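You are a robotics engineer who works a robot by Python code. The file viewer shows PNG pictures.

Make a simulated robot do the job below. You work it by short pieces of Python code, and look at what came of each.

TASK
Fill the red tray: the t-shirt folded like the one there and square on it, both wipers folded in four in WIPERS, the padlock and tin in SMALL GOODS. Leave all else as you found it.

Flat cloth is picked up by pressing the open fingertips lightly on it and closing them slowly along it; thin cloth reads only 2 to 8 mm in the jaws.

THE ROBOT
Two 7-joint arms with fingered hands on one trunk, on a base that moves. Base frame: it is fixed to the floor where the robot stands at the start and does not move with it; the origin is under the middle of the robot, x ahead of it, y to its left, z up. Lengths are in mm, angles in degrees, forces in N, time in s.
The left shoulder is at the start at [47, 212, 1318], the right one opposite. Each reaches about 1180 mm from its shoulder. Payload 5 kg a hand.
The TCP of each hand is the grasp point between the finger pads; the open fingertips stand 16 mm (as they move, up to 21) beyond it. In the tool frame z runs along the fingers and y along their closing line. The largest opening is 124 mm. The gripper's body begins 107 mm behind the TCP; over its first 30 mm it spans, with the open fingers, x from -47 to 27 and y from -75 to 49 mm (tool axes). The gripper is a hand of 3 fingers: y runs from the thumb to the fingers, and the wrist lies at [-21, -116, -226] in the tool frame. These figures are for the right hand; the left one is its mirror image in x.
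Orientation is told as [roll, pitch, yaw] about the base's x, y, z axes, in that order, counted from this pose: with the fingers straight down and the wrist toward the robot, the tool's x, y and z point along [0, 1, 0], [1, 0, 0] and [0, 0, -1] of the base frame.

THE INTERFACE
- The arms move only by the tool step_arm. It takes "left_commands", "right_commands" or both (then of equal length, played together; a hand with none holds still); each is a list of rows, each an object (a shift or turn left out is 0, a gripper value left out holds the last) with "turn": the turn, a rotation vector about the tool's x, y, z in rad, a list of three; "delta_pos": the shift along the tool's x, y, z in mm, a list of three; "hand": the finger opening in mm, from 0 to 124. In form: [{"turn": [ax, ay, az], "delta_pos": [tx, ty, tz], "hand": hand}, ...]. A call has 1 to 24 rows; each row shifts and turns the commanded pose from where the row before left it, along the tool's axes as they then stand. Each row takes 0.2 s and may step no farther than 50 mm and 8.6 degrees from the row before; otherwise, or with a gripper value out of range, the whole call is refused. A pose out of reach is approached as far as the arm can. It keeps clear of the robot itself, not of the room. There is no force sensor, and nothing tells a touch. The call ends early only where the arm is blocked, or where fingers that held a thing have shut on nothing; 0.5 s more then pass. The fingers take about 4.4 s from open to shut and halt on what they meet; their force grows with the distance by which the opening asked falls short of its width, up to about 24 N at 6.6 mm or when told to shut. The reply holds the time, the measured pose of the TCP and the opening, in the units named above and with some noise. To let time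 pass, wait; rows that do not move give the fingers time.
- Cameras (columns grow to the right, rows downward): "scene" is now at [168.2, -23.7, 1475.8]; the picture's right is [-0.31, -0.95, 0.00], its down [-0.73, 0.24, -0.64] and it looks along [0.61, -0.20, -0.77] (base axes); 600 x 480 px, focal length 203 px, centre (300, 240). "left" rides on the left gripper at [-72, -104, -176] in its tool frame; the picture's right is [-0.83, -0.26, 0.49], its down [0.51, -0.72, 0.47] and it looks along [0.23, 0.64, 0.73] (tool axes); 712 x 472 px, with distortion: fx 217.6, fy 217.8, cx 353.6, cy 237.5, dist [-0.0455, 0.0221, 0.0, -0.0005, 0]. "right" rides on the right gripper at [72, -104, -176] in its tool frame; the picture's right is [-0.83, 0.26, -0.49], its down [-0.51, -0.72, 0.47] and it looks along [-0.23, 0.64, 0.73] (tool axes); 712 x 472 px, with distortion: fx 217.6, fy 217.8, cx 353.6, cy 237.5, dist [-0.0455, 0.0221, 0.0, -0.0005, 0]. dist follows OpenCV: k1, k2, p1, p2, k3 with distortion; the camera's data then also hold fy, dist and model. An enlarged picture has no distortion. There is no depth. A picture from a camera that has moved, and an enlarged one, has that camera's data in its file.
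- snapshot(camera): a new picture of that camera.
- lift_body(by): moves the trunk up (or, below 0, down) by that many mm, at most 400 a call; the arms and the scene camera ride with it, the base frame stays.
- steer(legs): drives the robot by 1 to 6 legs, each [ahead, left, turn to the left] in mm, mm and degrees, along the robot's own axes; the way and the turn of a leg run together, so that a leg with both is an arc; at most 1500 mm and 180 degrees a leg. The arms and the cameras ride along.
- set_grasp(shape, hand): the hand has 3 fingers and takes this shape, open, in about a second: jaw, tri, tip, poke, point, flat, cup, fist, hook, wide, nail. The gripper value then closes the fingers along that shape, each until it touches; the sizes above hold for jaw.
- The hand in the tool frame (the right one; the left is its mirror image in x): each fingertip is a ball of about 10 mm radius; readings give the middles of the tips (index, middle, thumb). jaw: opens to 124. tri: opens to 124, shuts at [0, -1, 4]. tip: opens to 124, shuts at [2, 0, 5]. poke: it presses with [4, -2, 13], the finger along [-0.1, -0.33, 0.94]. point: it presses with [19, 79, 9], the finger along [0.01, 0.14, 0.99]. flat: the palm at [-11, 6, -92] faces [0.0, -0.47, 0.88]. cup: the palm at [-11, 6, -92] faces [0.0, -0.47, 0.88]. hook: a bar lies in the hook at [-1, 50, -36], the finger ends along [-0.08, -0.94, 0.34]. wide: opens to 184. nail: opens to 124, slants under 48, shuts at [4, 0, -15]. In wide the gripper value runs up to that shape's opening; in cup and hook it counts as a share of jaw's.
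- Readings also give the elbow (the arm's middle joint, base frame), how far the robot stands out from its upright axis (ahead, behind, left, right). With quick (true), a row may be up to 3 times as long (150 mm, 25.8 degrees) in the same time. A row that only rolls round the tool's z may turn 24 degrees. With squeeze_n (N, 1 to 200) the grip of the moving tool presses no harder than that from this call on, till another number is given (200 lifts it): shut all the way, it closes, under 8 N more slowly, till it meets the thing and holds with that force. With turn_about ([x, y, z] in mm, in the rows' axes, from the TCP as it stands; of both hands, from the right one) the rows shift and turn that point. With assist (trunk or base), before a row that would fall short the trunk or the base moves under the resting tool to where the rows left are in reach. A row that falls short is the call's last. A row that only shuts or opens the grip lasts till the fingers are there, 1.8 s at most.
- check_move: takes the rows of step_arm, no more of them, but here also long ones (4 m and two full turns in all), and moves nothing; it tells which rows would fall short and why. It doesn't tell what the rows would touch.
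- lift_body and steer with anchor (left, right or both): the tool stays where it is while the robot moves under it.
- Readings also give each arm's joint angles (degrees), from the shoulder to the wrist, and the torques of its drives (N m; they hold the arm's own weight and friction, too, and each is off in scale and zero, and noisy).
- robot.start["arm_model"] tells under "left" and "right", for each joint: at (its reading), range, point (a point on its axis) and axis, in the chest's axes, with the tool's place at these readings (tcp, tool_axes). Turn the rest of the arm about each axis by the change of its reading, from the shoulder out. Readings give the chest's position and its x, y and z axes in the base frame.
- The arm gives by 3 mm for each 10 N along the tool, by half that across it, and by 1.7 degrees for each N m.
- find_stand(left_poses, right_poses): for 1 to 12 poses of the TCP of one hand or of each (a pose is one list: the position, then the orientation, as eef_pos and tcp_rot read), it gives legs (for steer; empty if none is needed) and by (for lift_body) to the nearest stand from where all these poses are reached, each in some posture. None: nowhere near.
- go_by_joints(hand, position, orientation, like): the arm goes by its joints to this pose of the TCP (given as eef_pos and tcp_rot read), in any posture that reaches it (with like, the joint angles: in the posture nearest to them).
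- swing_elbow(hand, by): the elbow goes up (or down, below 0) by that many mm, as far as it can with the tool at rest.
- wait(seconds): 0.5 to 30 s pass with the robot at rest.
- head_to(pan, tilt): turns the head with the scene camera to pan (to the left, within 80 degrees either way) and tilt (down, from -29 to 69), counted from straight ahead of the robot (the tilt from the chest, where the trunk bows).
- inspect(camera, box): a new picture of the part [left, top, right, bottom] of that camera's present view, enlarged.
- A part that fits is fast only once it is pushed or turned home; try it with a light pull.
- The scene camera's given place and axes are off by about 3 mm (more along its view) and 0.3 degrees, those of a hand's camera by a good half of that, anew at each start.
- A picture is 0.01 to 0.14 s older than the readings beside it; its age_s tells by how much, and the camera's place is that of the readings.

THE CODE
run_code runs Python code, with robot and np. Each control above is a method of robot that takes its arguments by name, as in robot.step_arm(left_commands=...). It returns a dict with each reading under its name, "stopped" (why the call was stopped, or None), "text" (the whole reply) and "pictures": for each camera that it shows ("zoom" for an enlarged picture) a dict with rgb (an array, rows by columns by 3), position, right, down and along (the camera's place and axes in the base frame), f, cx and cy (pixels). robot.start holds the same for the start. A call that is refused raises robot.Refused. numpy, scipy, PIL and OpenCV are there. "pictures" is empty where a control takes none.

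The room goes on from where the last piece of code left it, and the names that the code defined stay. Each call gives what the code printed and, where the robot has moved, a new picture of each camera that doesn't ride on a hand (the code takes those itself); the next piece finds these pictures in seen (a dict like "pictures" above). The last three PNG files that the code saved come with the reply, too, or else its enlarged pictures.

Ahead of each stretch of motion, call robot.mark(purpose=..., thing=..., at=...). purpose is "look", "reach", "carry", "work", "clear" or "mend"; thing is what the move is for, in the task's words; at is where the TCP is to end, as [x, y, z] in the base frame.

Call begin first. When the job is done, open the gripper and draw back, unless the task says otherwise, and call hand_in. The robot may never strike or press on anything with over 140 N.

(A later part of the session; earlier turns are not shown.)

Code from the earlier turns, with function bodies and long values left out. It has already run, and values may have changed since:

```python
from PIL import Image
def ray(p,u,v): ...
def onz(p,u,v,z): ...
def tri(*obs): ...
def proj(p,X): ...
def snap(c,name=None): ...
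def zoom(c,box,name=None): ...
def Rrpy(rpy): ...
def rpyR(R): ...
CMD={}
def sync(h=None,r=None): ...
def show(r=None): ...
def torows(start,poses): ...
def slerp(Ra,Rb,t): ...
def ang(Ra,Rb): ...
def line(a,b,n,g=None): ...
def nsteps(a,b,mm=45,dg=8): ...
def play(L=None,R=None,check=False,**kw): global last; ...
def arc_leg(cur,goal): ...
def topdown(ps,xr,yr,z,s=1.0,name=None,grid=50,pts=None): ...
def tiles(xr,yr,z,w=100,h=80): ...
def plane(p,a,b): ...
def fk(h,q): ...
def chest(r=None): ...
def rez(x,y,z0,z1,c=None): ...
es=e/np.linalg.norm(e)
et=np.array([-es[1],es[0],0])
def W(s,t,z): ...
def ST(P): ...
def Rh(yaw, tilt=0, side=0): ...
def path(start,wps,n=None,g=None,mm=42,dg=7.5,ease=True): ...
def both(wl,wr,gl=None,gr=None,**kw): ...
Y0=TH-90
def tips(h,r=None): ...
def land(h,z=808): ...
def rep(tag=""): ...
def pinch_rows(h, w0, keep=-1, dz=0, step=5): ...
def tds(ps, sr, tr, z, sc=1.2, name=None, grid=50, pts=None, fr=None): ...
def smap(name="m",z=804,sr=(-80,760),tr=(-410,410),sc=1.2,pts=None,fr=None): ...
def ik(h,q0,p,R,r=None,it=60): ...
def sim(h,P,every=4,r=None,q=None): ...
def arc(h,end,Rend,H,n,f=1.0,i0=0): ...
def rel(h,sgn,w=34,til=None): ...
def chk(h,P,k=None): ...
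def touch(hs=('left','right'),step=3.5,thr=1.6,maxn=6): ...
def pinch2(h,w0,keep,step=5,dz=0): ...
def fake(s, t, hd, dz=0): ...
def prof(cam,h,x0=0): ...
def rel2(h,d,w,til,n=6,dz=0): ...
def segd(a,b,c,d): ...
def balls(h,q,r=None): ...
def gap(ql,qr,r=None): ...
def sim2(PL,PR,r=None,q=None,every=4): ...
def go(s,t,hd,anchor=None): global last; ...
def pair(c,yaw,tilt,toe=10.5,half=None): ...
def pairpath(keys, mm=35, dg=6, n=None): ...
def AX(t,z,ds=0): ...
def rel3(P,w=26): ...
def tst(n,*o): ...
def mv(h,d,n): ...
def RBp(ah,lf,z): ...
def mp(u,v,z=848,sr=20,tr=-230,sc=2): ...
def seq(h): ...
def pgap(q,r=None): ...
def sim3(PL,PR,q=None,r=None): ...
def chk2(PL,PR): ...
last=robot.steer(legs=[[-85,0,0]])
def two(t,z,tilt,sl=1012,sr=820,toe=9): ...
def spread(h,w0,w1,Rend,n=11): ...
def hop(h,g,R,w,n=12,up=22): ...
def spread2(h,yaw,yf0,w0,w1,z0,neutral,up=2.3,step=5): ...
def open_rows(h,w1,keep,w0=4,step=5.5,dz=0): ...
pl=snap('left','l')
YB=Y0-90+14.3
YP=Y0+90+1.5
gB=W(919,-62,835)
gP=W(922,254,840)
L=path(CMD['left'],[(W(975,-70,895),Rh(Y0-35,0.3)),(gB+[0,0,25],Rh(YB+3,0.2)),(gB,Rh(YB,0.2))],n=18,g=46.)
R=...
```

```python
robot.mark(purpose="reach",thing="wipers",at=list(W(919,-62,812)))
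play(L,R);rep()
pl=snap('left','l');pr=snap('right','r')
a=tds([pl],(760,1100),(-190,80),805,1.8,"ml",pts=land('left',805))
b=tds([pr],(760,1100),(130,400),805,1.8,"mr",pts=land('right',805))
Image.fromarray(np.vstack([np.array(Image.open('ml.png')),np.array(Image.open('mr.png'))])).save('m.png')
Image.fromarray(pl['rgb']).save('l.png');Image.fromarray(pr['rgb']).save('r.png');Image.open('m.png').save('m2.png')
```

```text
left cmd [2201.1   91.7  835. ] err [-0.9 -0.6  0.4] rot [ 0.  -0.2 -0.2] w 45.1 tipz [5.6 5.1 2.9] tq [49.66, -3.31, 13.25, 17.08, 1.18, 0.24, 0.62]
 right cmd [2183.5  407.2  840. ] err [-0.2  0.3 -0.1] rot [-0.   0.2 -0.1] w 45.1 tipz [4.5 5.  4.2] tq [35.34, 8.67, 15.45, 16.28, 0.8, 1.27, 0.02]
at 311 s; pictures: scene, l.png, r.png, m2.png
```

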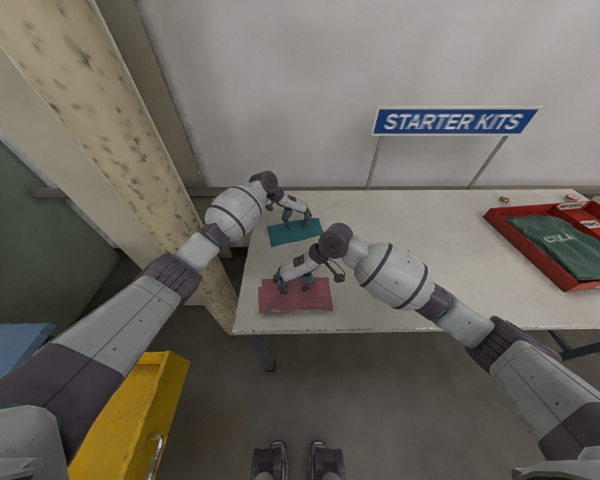

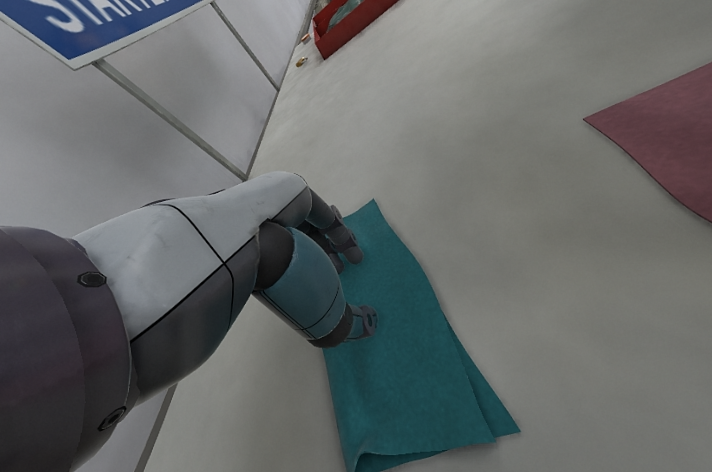

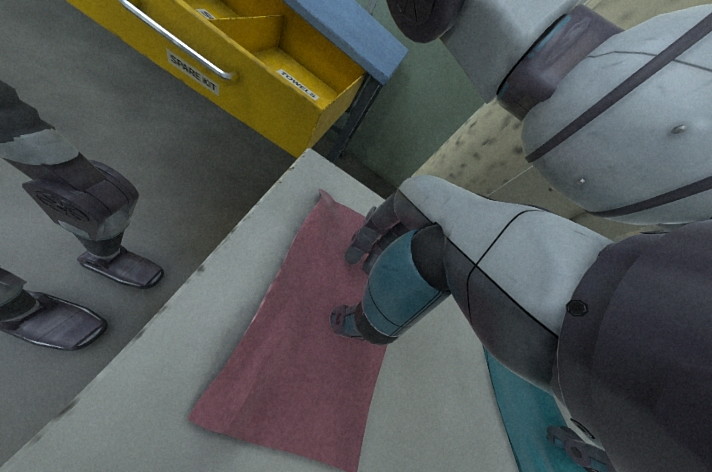

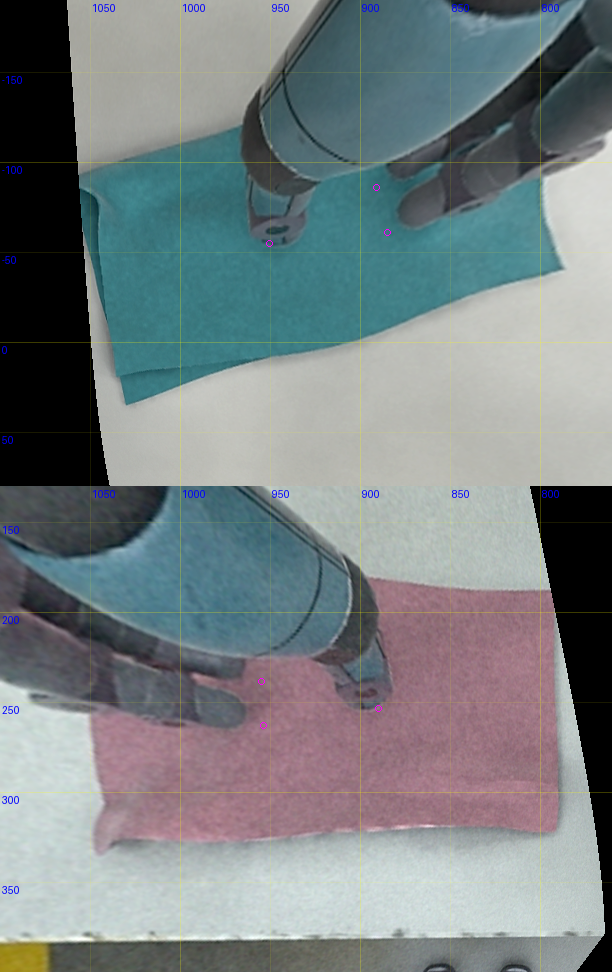

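```python
L=line(CMD['left'],(W(920,-60,814),Rh(YB,0.2)),3)
R=line(CMD['right'],(W(921,260,818),Rh(YP,0.7)),3)
play(L,R);rep()
print(last['left_fingertips'],last['right_fingertips'])
```

```text
left cmd [2202.    93.8  814. ] err [-0.7 -0.4  0.4] rot [ 0.  -0.2 -0.1] w 45.1 tipz [5.6 5.1 2.9] tq [48.39, -3.61, 12.7, 17.02, 1.21, -0.15, 0.66]
 right cmd [2182.1  413.2  818. ] err [-0.4  0.6  0.7] rot [-0.1  0.2 -0.2] w 45.1 tipz [4.5 4.9 3.9] tq [34.85, 7.96, 14.02, 15.0, 0.96, 0.68, 0.13]
[[-9.7, 32.1, 5.6], [15.9, 32.0, 5.1], [0.1, -33.2, 2.9]] [[7.9, 31.7, 4.5], [-16.0, 32.2, 4.9], [-0.1, -33.2, 3.9]]
at 312 s; pictures: scene
```

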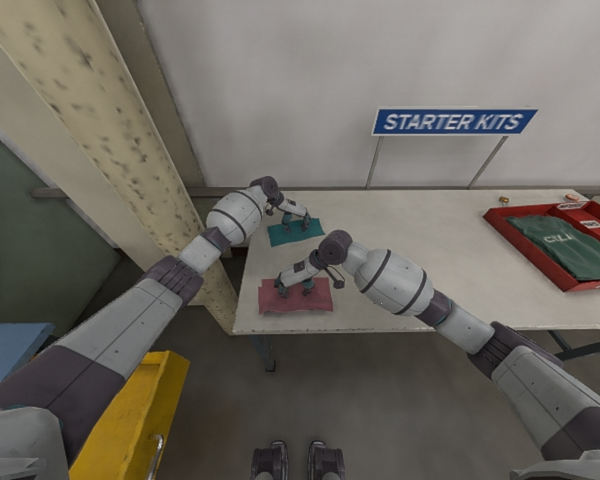

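```python
r=robot.snapshot(camera='left');print([k for k in r.keys()])
def rd(n=12):
    A=[robot.snapshot(camera='left') for i in range(n)]
    return {k:np.mean([a[k] for a in A],0) for k in A[0] if k.startswith(('left_','right_')) and not k.endswith('shape')}
np.set_printoptions(precision=2,suppress=True)
try:
    r0=rd();print(r0['left_joint torques'],r0['right_joint torques'],r0['left_eef_pos'],r0['right_eef_pos'])
except Exception as e: print(e)
L=line(CMD['left'],(W(920,-60,810.5),Rh(YB,0.4)),2)
R=line(CMD['right'],(W(921,260,815.5),Rh(YP,0.7)),2)
play(L,R);rep()
print(last['left_fingertips'],last['right_fingertips'])
try:
    r1=rd();print(r1['left_joint torques'],r1['right_joint torques'],r1['left_eef_pos'],r1['right_eef_pos'])
except Exception as e: print(e)
zl=zoom('left',[300,190,420,370],'zl');zr=zoom('right',[300,190,420,370],'zr')
```

```text
['stopped', 'text', 'taken', 'pictures']
'left_joint torques'
 left cmd [2202.01   93.78  810.5 ] err [-1.41  0.12  3.5 ] rot [ 0.1   0.4  -0.15] w 46.6 tipz [4.3 5.1 4.7] tq [43.33, -3.05, 9.3, 12.5, 0.51, -0.36, 0.48]
 right cmd [2182.1   413.17  815.5 ] err [-0.4   0.93  2.8 ] rot [-0.2   0.2  -0.25] w 46.2 tipz [4.5 5.2 3.1] tq [31.18, 8.1, 11.4, 13.02, 0.68, 0.07, -0.01]
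[[-8.5, 32.3, 4.3], [15.9, 32.0, 5.1], [0.8, -33.0, 4.7]] [[7.9, 31.7, 4.5], [-16.2, 33.3, 5.2], [0.0, -33.3, 3.1]]
'left_joint torques'
at 313 s; pictures: scene, zl.png, zr.png
```

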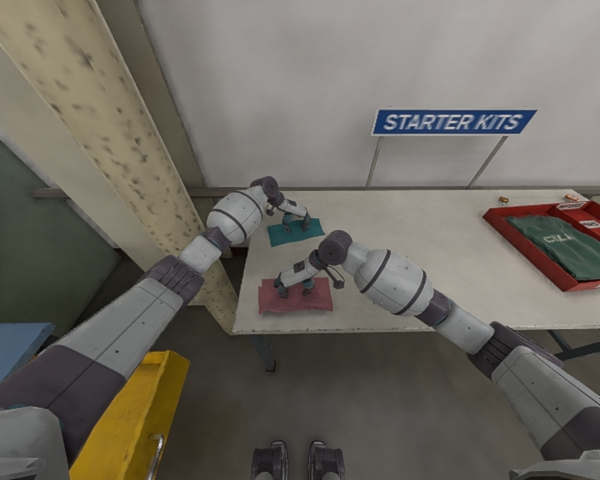

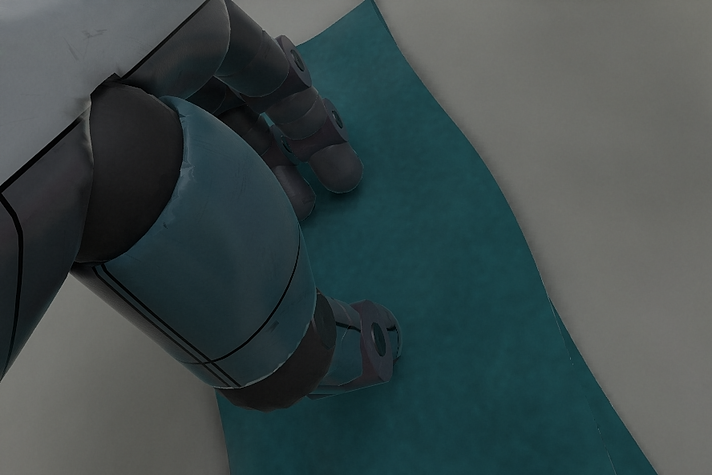

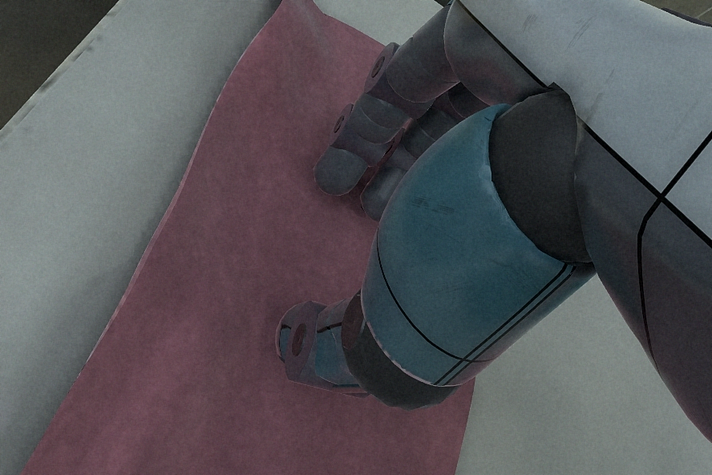

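```python
def load(h,t0,t1=None,r=None):
    r=r or last;t1=r[h+'_joint torques'] if t1 is None else t1
    c,C=chest(r);pp,RR,pts,axs=fk(h,r[h+'_joint angles'])
    Jv=np.array([np.cross(axs[i],pp-pts[i])/1000 for i in range(7)]);d=-(np.array(t1)-np.array(t0))
    up=C.T@[0,0,1.]
    A=np.c_[Jv@up,axs@RR[:,0],axs@RR[:,1],Jv@RR[:,1]]
    w=1/np.array([1,1,.6,.6,.08,.08,.06])
    x,*_=np.linalg.lstsq(np.r_[A*w[:,None],[[0,0,0,0.5]]],np.r_[d*w,0],rcond=None)
    print(h,"Fup %.1f Mx %.2f My %.2f Fy %.1f  y0 %.0f x0 %.0f"%(x[0],x[1],x[2],x[3],-1000*x[1]/x[0],1000*x[2]/x[0]),"res",(A@x-d).round(2))
load('left',[49.66, -3.31, 13.25, 17.08, 1.18, 0.24, 0.62])
load('right',[35.34, 8.67, 15.45, 16.28, 0.8, 1.27, 0.02])
```

```text
left Fup 9.9 Mx 0.20 My 0.14 Fy -0.0  y0 -20 x0 14 res [ 1.59 -0.8  -0.69 -0.85  0.08 -0.08 -0.1 ]
right Fup 8.7 Mx -0.08 My -0.52 Fy -0.1  y0 9 x0 -60 res [ 0.48 -2.26 -0.51  0.07  0.21 -0.16 -0.23]
at 313 s; pictures: none, as the robot has not moved
```

```python
robot.mark(purpose="work",thing="wipers",at=list(W(920,-60,811)))
def closing(h,end,R,w0=46,step=4.5):
    p,R0=CMD[h];ws=list(np.arange(w0-step,11.9,-step))+[0.]*4
    return [(p+(end-p)*min(1,(i+1)/2),slerp(R0,R,min(1,(i+1)/2)),float(w)) for i,w in enumerate(ws)]
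L=closing('left',W(920,-60,811.2),Rh(YB,-0.1));R=closing('right',W(921,260,815.8),Rh(YP,0.8))
play(L,R);rep()
print(last['left_fingertips'],last['right_fingertips'])
pl=snap('left','l');pr=snap('right','r');pz=zoom('scene',[230,205,370,317],'z')
```

```text
left cmd [2202.01   93.78  811.2 ] err [-1.41 -0.08  2.4 ] rot [ 0.1  -0.2  -0.15] w 8.5 tipz [3.2 3.  0.1] tq [45.82, -2.3, 11.16, 14.85, 0.6, -0.22, 0.53]
 right cmd [2182.1   413.17  815.8 ] err [0.5  1.03 1.9 ] rot [-0.1   0.    0.05] w 9.2 tipz [4.1 3.4 1. ] tq [33.46, 9.14, 13.04, 13.96, 0.57, 0.43, -0.05]
[[-8.1, 12.9, 3.2], [15.4, 11.9, 3.0], [-0.8, -4.9, 0.1]] [[8.3, 12.1, 4.1], [-16.2, 11.6, 3.4], [1.1, -7.6, 1.0]]
at 317 s; pictures: scene, l.png, r.png, z.png
```

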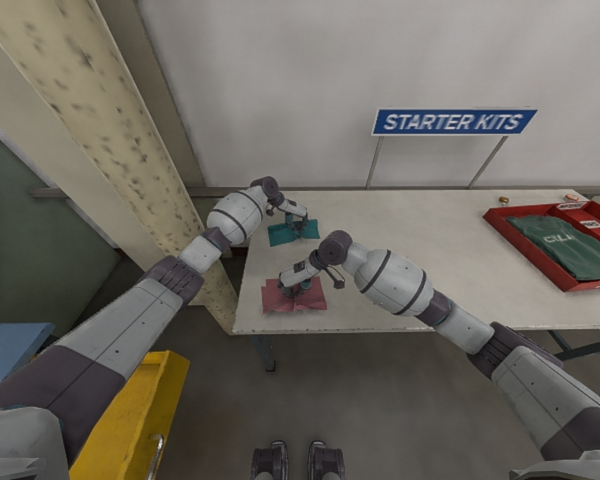

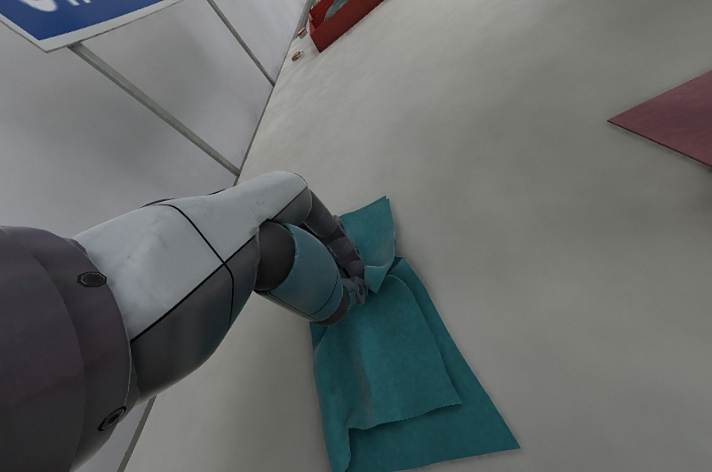

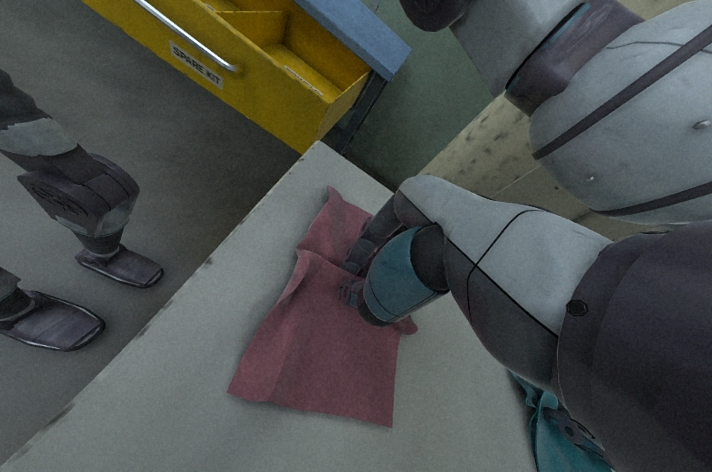

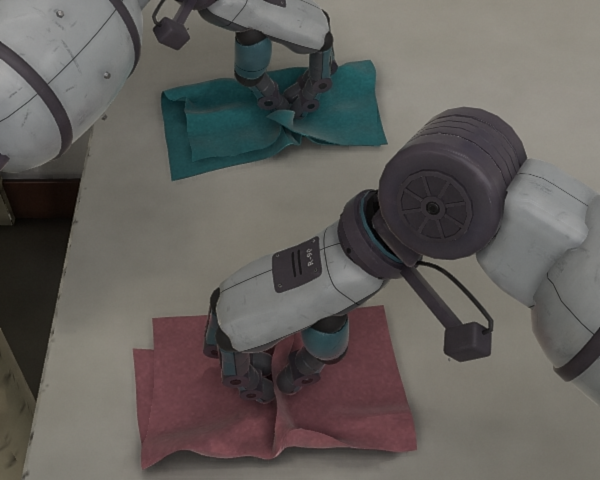

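```python
zl=zoom('left',[310,220,440,330],'zl');zb=zoom('scene',[262,205,328,258],'zb');zp=zoom('scene',[255,266,335,322],'zp')
```

```text
at 317 s; pictures: zl.png, zb.png, zp.png
```

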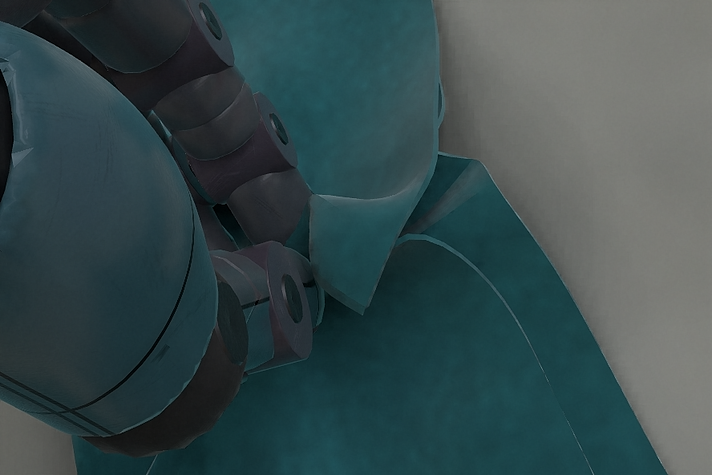

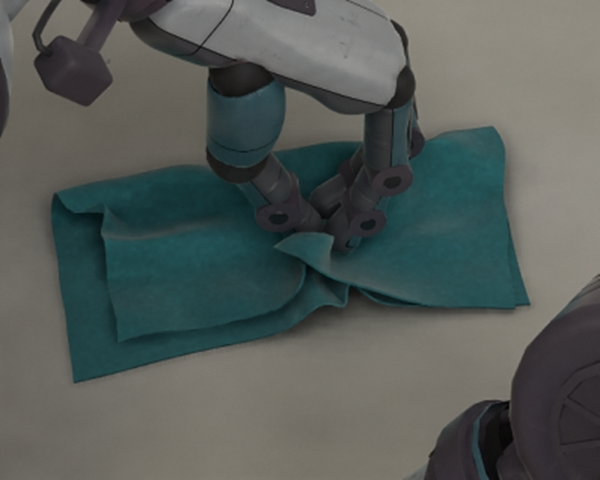

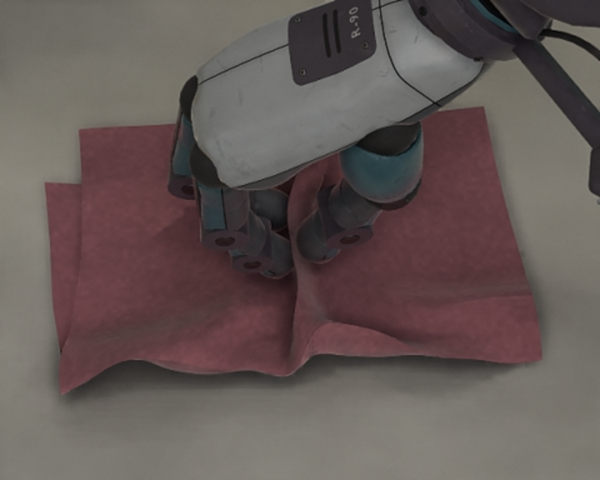

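```python
robot.mark(purpose="work",thing="wipers",at=list(W(920,-60,960)))
L=path(CMD['left'],[(W(920,-60,858),Rh(YB,0))],n=5,mm=14);R=path(CMD['right'],[(W(921,260,862),Rh(YP,0.8))],n=5,mm=14)
play(L,R);rep()
print(last['left_fingertips'],last['right_fingertips'])
pl=snap('left','l');pr=snap('right','r');pz=zoom('scene',[230,205,370,317],'z')
```

```text
left cmd [2202.01   93.78  858.  ] err [-0.21 -0.18 -0.2 ] rot [ 0.2   0.   -0.15] w 4.8 tipz [4.8 2.8 0.1] tq [51.36, -3.72, 13.86, 16.16, 1.42, 0.09, 0.54]
 right cmd [2182.1   413.17  862.  ] err [-0.1   0.03  0.1 ] rot [-0.1   0.1   0.05] w 4.8 tipz [5.  3.5 2.2] tq [36.43, 8.28, 15.39, 15.68, 0.95, 1.04, -0.05]
[[-9.2, 13.0, 4.8], [15.1, 8.6, 2.8], [-0.8, -4.9, 0.1]] [[9.0, 11.7, 5.0], [-15.8, 10.9, 3.5], [2.2, -7.2, 2.2]]
at 318 s; pictures: scene, l.png, r.png, z.png
```

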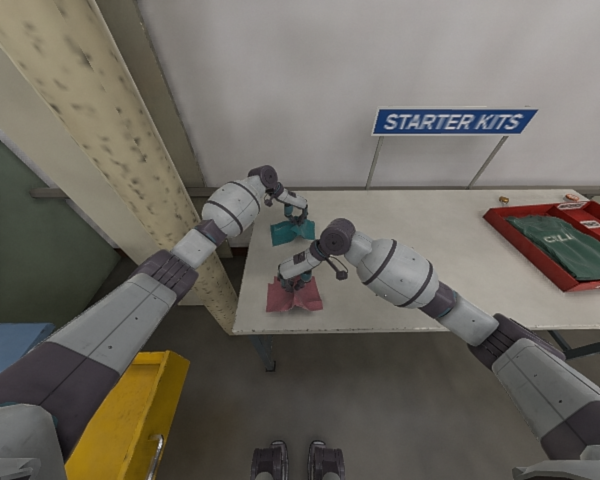

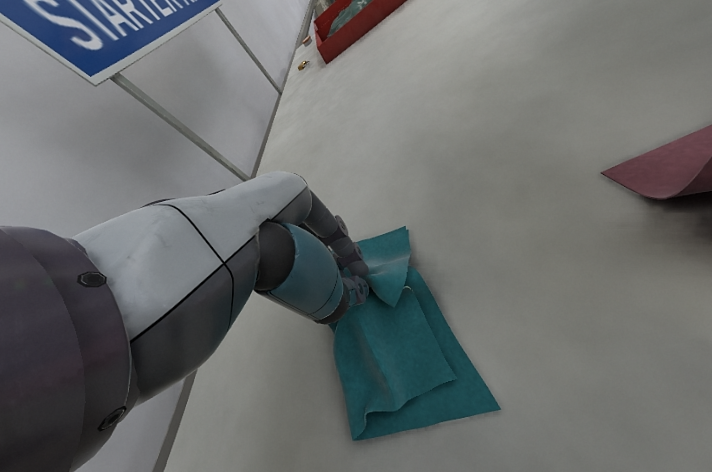

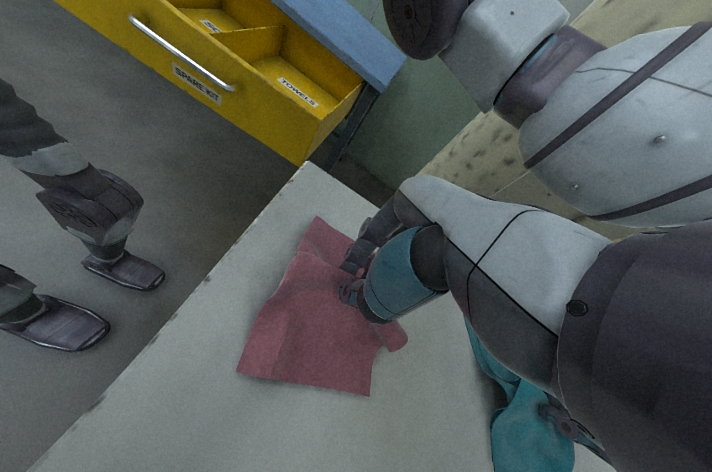

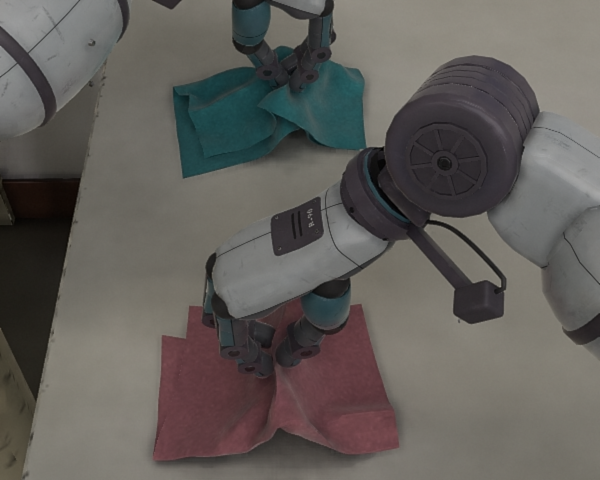

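```python
zl=zoom('left',[560,90,712,240],'zl');zb=zoom('scene',[262,205,328,258],'zb');zp=zoom('left',[320,215,520,450],'zp')
```

```text
at 318 s; pictures: zl.png, zb.png, zp.png
```

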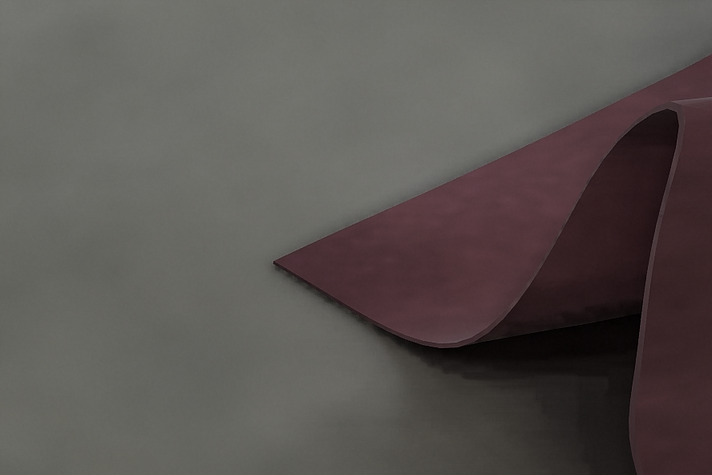

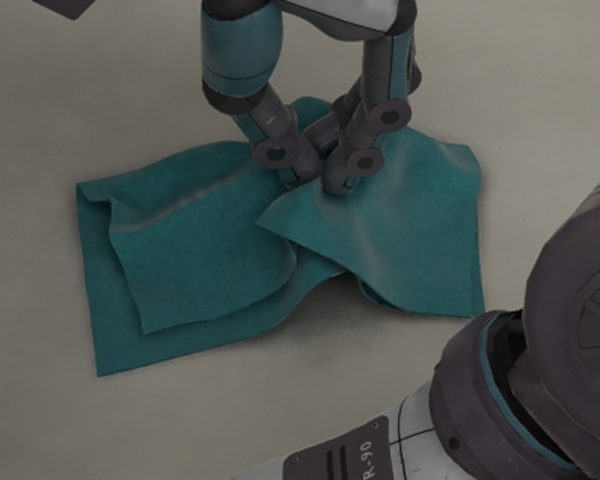

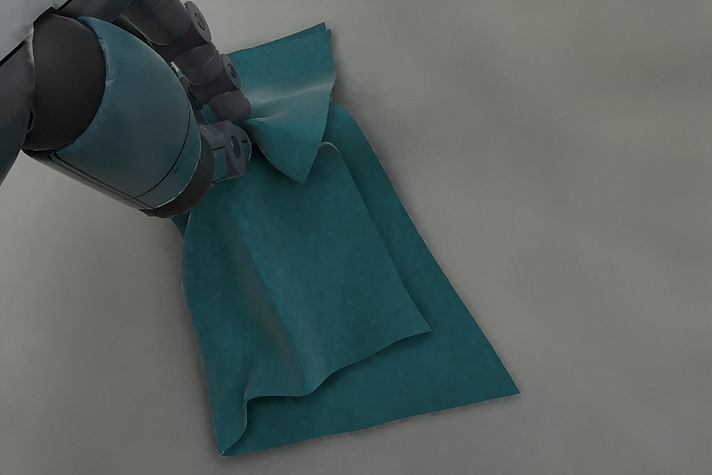

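```python
L=path(CMD['left'],[(W(920,-60,905),Rh(YB,0))],n=4,mm=18);R=path(CMD['right'],[(W(921,260,909),Rh(YP,0.8))],n=4,mm=18)
play(L,R);rep()
pl=snap('left','l');pr=snap('right','r');pz=zoom('scene',[230,195,370,307],'z')
```

```text
left cmd [2202.01   93.78  905.  ] err [-0.91 -0.28 -0.7 ] rot [ 0.1   0.   -0.15] w 4.8 tipz [4.8 2.8 0.1] tq [52.11, -3.02, 14.32, 16.51, 1.25, 0.23, 0.61]
 right cmd [2182.1   413.17  909.  ] err [-0.4   0.23 -0.6 ] rot [0.   0.1  0.05] w 3.0 tipz [5.  4.  2.2] tq [38.65, 6.85, 16.37, 14.41, 0.91, 1.23, 0.1]
at 320 s; pictures: scene, l.png, r.png, z.png
```

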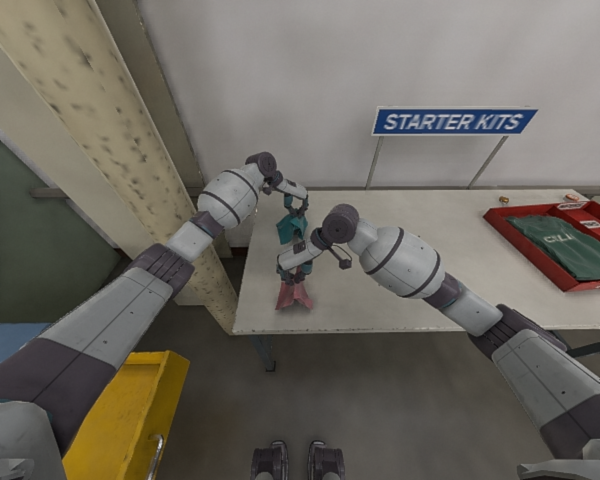

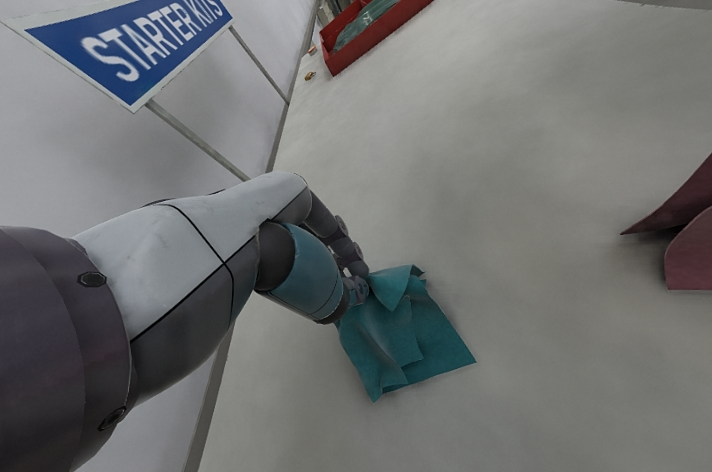

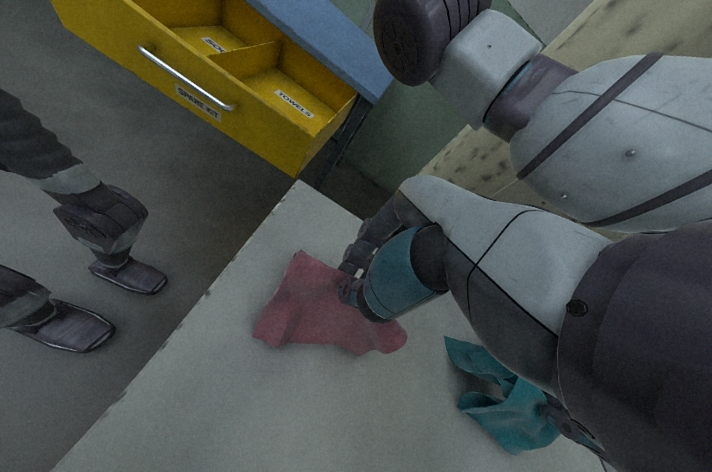

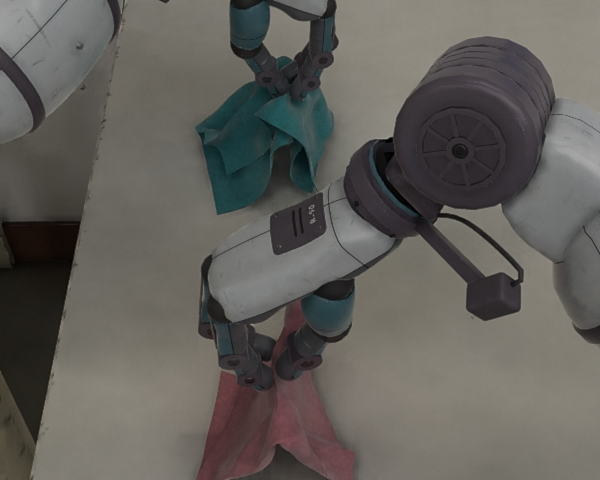

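```python
def mont(ps,name,h=420):
    ims=[np.array(Image.fromarray(p['rgb']).resize((int(p['rgb'].shape[1]*h/p['rgb'].shape[0]),h))) for p in ps]
    A=np.hstack(ims);Image.fromarray(np.clip(255*(A/255.)**0.75*1.15,0,255).astype(np.uint8)).save(name+'.png')
a=zoom('left',[320,240,500,420]);b=zoom('right',[425,320,590,470]);c=zoom('scene',[268,200,318,250])
d=zoom('right',[230,220,430,380]);e=zoom('scene',[268,262,322,320]);f=zoom('left',[590,130,712,310])
mont([a,b],'m1',470);mont([c,e],'m2',470);mont([d,f],'m3',470)
print(last['right_fingertips'])
```

```text
[[10.1, 11.7, 5.0], [-15.4, 8.7, 4.0], [2.2, -7.2, 2.2]]
at 320 s; pictures: m1.png, m2.png, m3.png
```

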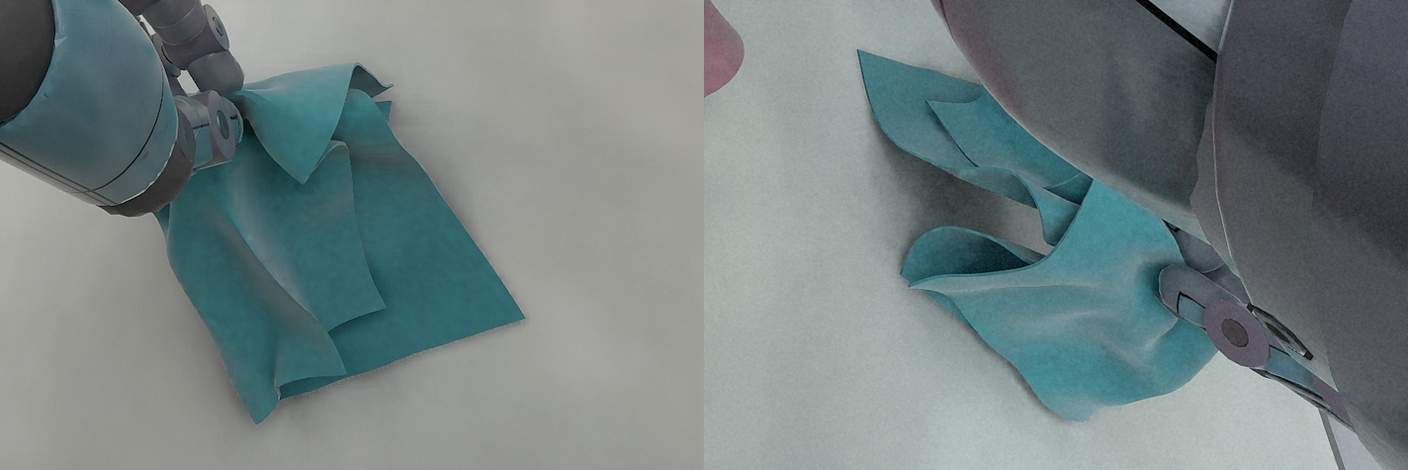

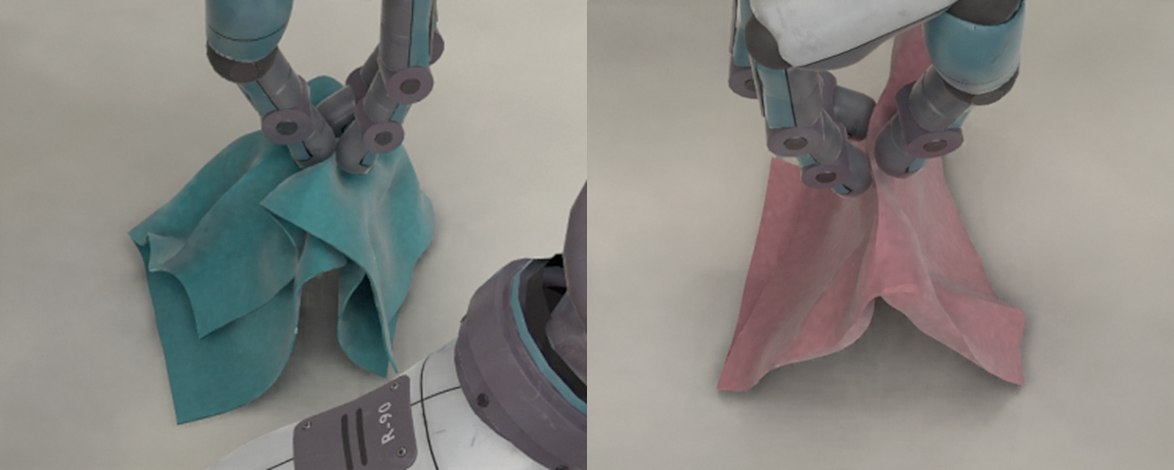

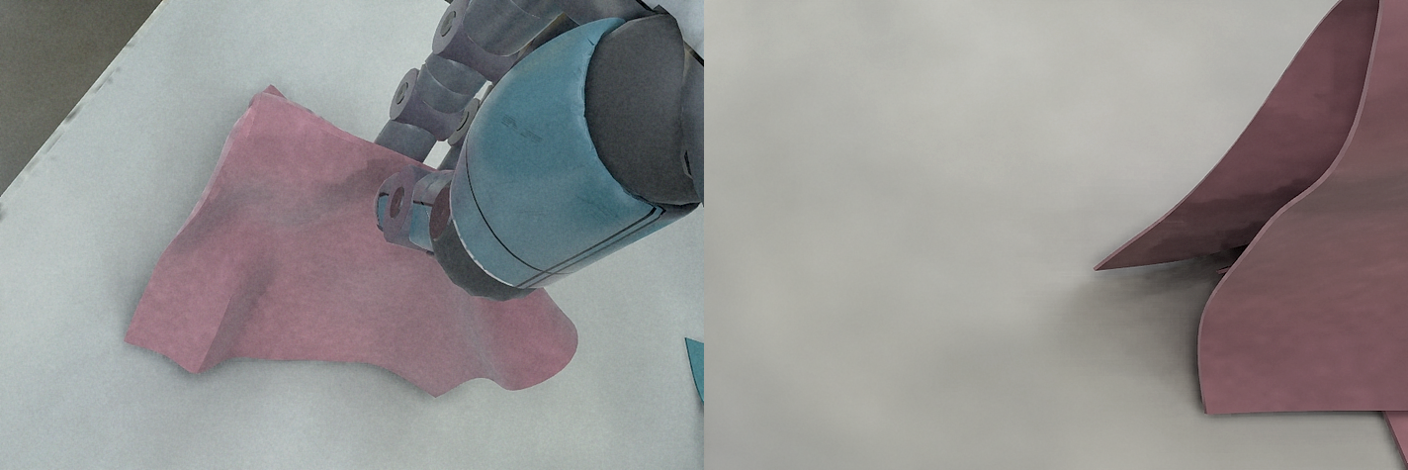

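```python
L=path(CMD['left'],[(W(920,-58,965),Rh(YB,0))],n=5,mm=18);R=path(CMD['right'],[(W(915,262,965),Rh(YP,0.8))],n=5,mm=18)
play(L,R);rep()
pl=snap('left');pr=snap('right');ps=snap('scene')
a=zoom('left',[300,230,500,420]);b=zoom('right',[425,320,590,470]);c=zoom('scene',[268,185,318,245])
d=zoom('right',[230,220,430,400]);e=zoom('scene',[268,255,322,320]);f=zoom('left',[590,130,712,340])
mont([a,b],'m1',470);mont([c,e],'m2',470);mont([d,f],'m3',470)
print(last['right_fingertips'])
```

```text
left cmd [2201.88   95.78  965.  ] err [-0.38 -0.28 -0.5 ] rot [ 0.1   0.   -0.15] w 4.8 tipz [4.8 2.8 0.1] tq [51.47, -3.69, 15.31, 15.36, 1.25, 0.32, 0.58]
 right cmd [2175.98  414.77  965.  ] err [-0.38  0.93 -0.9 ] rot [-0.1   0.1   0.05] w 3.0 tipz [5. 4. 2.] tq [40.2, 6.69, 16.08, 12.44, 0.88, 1.23, 0.12]
[[10.1, 11.7, 5.0], [-15.4, 8.7, 4.0], [2.8, -7.4, 2.0]]
at 322 s; pictures: scene, m1.png, m2.png, m3.png
```

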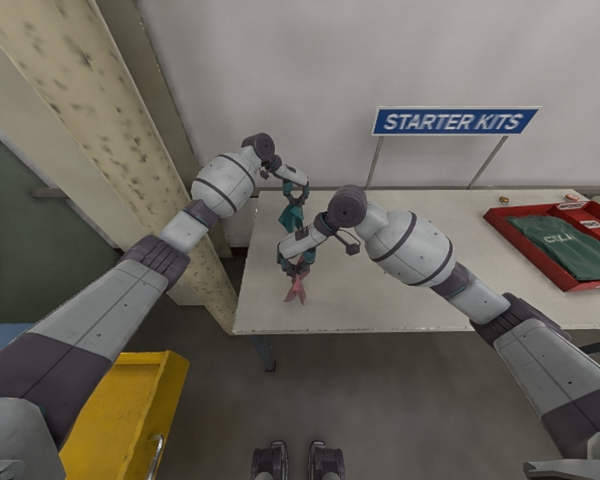

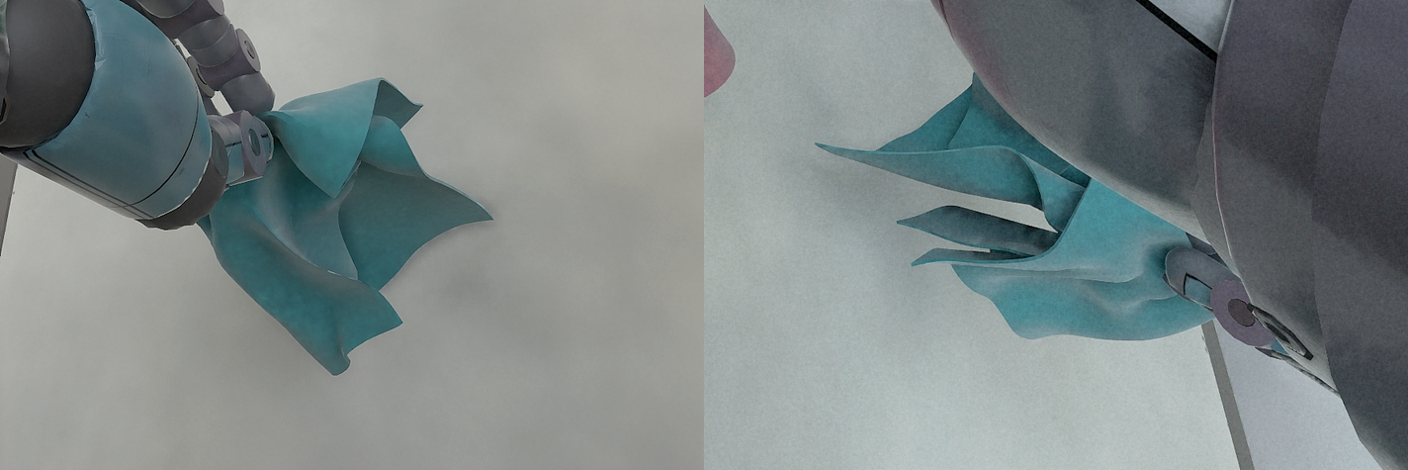

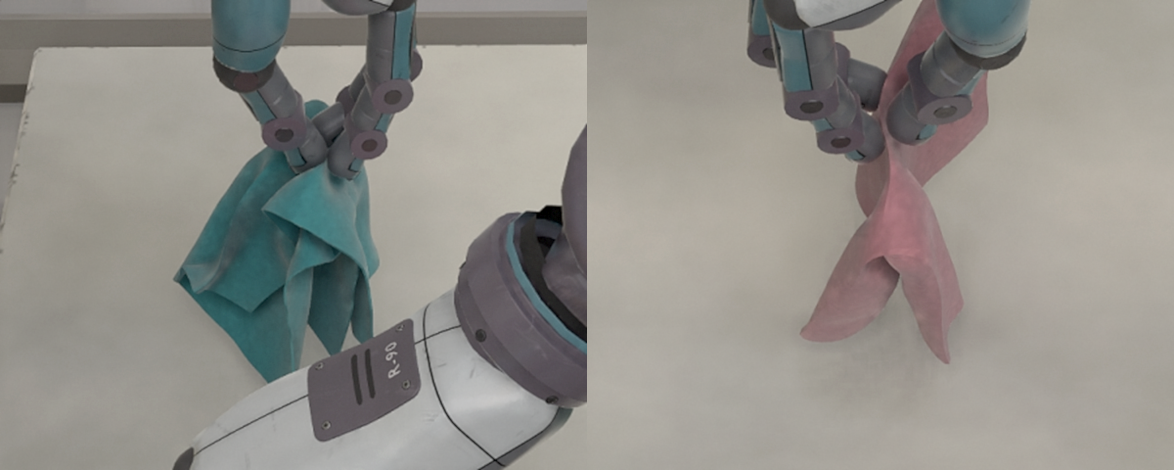

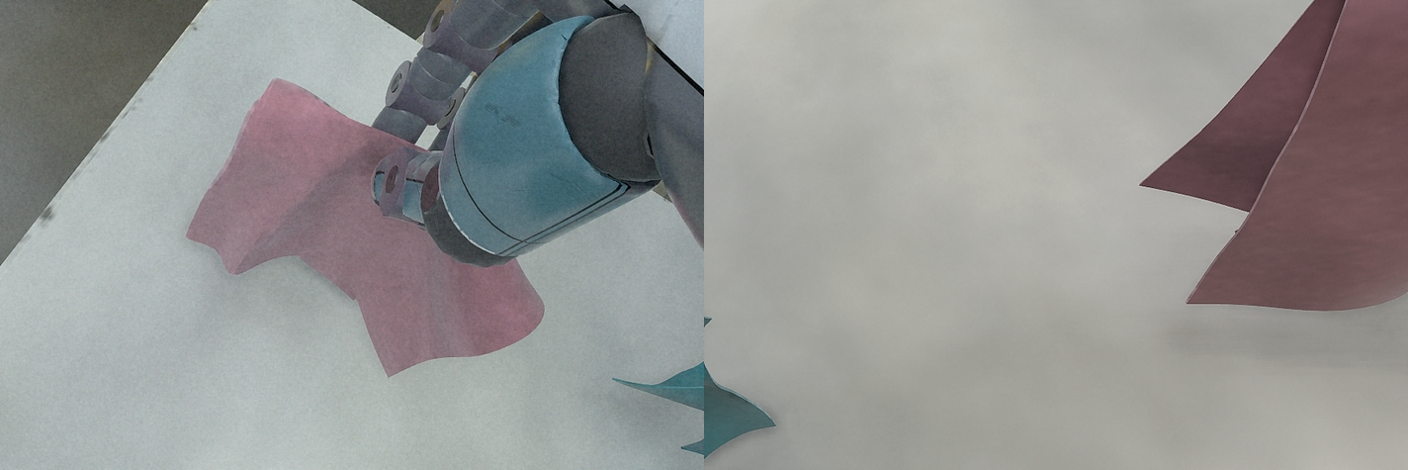

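```python
for p in (a,b,c,d,e,f): print(p['rgb'].shape)
def M(p,u,v,off=0):
    k=p['rgb'].shape[0]/470;return (p,(u-off)*k,v*k)
tst("A",M(a,333,197),M(c,263,208))
tst("BL",M(a,493,219),M(b,816,144,704))
tst("TR",M(a,422,104),M(b,912,265,704))
tst("BR",M(b,897,222,704),M(c,345,358))
tst("FL",M(a,335,375),M(c,175,278))
tst("TL",M(a,402,322),M(c,250,311))
tst("Bridge",M(a,385,118),M(c,335,260))
Image.fromarray(np.clip(255*(zoom('scene',[268,195,318,245])['rgb']/255.)**0.7*1.2,0,255).astype(np.uint8)).resize((1000,800)).save('m1.png')
Image.fromarray(np.clip(255*(zoom('left',[325,255,475,400])['rgb']/255.)**0.7*1.2,0,255).astype(np.uint8)).resize((1068,708)).save('m2.png')
```

```text
(475, 712, 3)
(475, 712, 3)
(480, 600, 3)
(475, 712, 3)
(480, 600, 3)
(475, 712, 3)
A [948.08 -28.08] z 944.7 [0.7, 0.7]
BL [937.04  13.75] z 816.9 [2.0, 2.0]
TR [886.18   0.88] z 868.2 [1.8, 1.8]
BR [906.41 -13.41] z 849.1 [0.6, 0.6]
FL [1003.41  -70.07] z 857.4 [0.4, 0.4]
TL [971.97 -35.92] z 859.8 [12.7, 12.7]
Bridge [912.79  -7.34] z 925.6 [1.3, 1.3]
at 323 s; pictures: m1.png, m2.png
```

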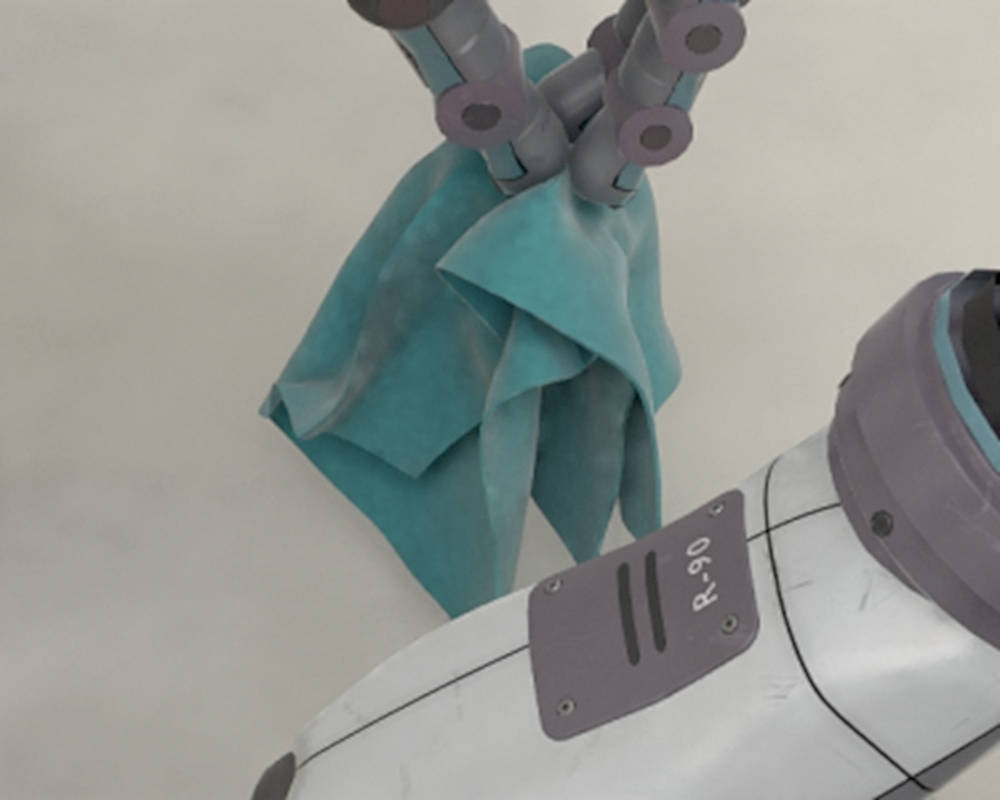

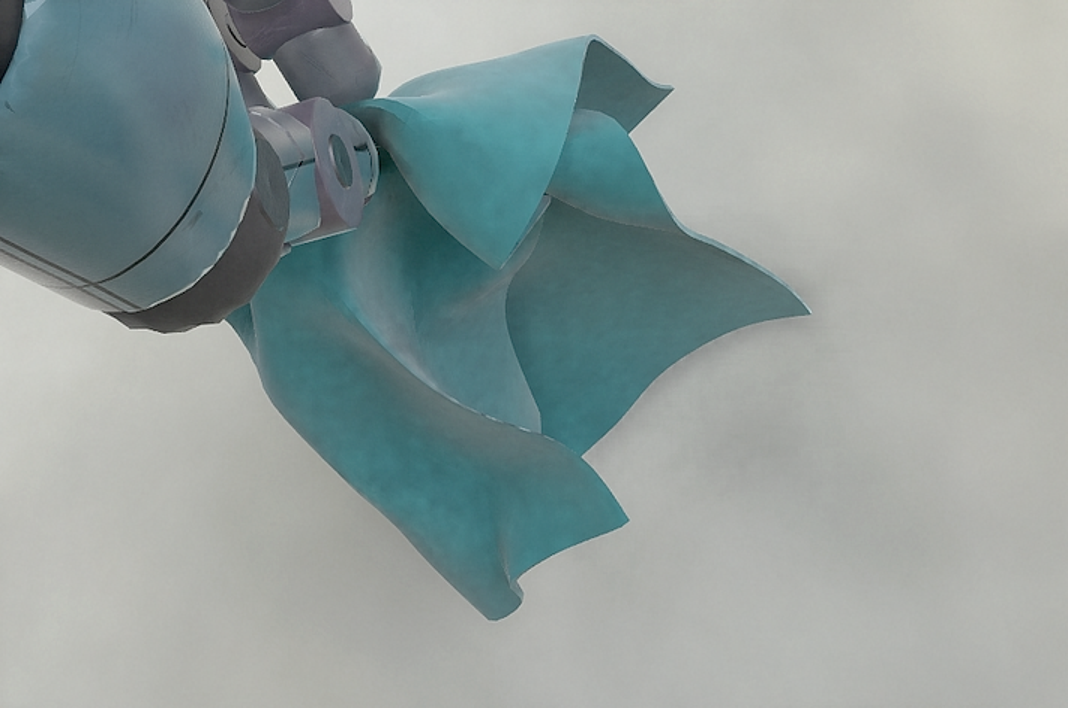

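```python
hd=last['robot x, y, heading'][2]
eL=RBp(540,340,1005);eR=RBp(560,-240,1060)
print(ST(eL),ST(eR))
L=path(CMD['left'],[(W(990,30,1000),Rh(hd-50,2)),(eL,Rh(hd-5,3))],n=20)
R=path(CMD['right'],[(W(830,255,1030),Rh(hd+55,2)),(eR,Rh(hd+3,3))],n=20)
sim3(L,R);print(chk2(L,R))
sim2(L,R,every=4)
```

```text
[1247.56  237.67] [667.39 223.2 ]
rows 20 arm gap (137, 6, 8) pillar 99 ik err 0 end q [ 19.  67.  -3. 136.  46. -73.  40.] [ 49.  57. -26. 139.  42. -92.  50.]
True
0 e 0 0 [ 74.  19. -42.  73.  70. -79. -39.] [ 60.  36. -48. 121.  75. -80. -24.] elb z 1079.0 1030.0 gap (155, 3, 8)
4 e 0 0 [ 67.  29. -38.  95.  62. -78. -14.] [ 58.  41. -43. 128.  68. -79.  -5.] elb z 1050.0 1044.0 gap (137, 6, 8)
8 e 0 0 [ 58.  38. -33. 112.  54. -79.   6.] [ 56.  46. -38. 134.  60. -80.  12.] elb z 1035.0 1058.0 gap (174, 6, 8)
12 e 0 0 [ 47.  48. -26. 124.  49. -79.  20.] [ 53.  51. -33. 138.  53. -83.  28.] elb z 1043.0 1072.0 gap (271, 6, 8)
16 e 0 0 [ 33.  59. -15. 133.  46. -77.  33.] [ 50.  55. -29. 139.  46. -88.  42.] elb z 1082.0 1086.0 gap (360, 6, 6)
19 e 0 0 [ 19.  67.  -3. 136.  46. -73.  40.] [ 49.  57. -26. 139.  42. -92.  50.] elb z 1127.0 1094.0 gap (412, 6, 6)
at 323 s; pictures: scene
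```

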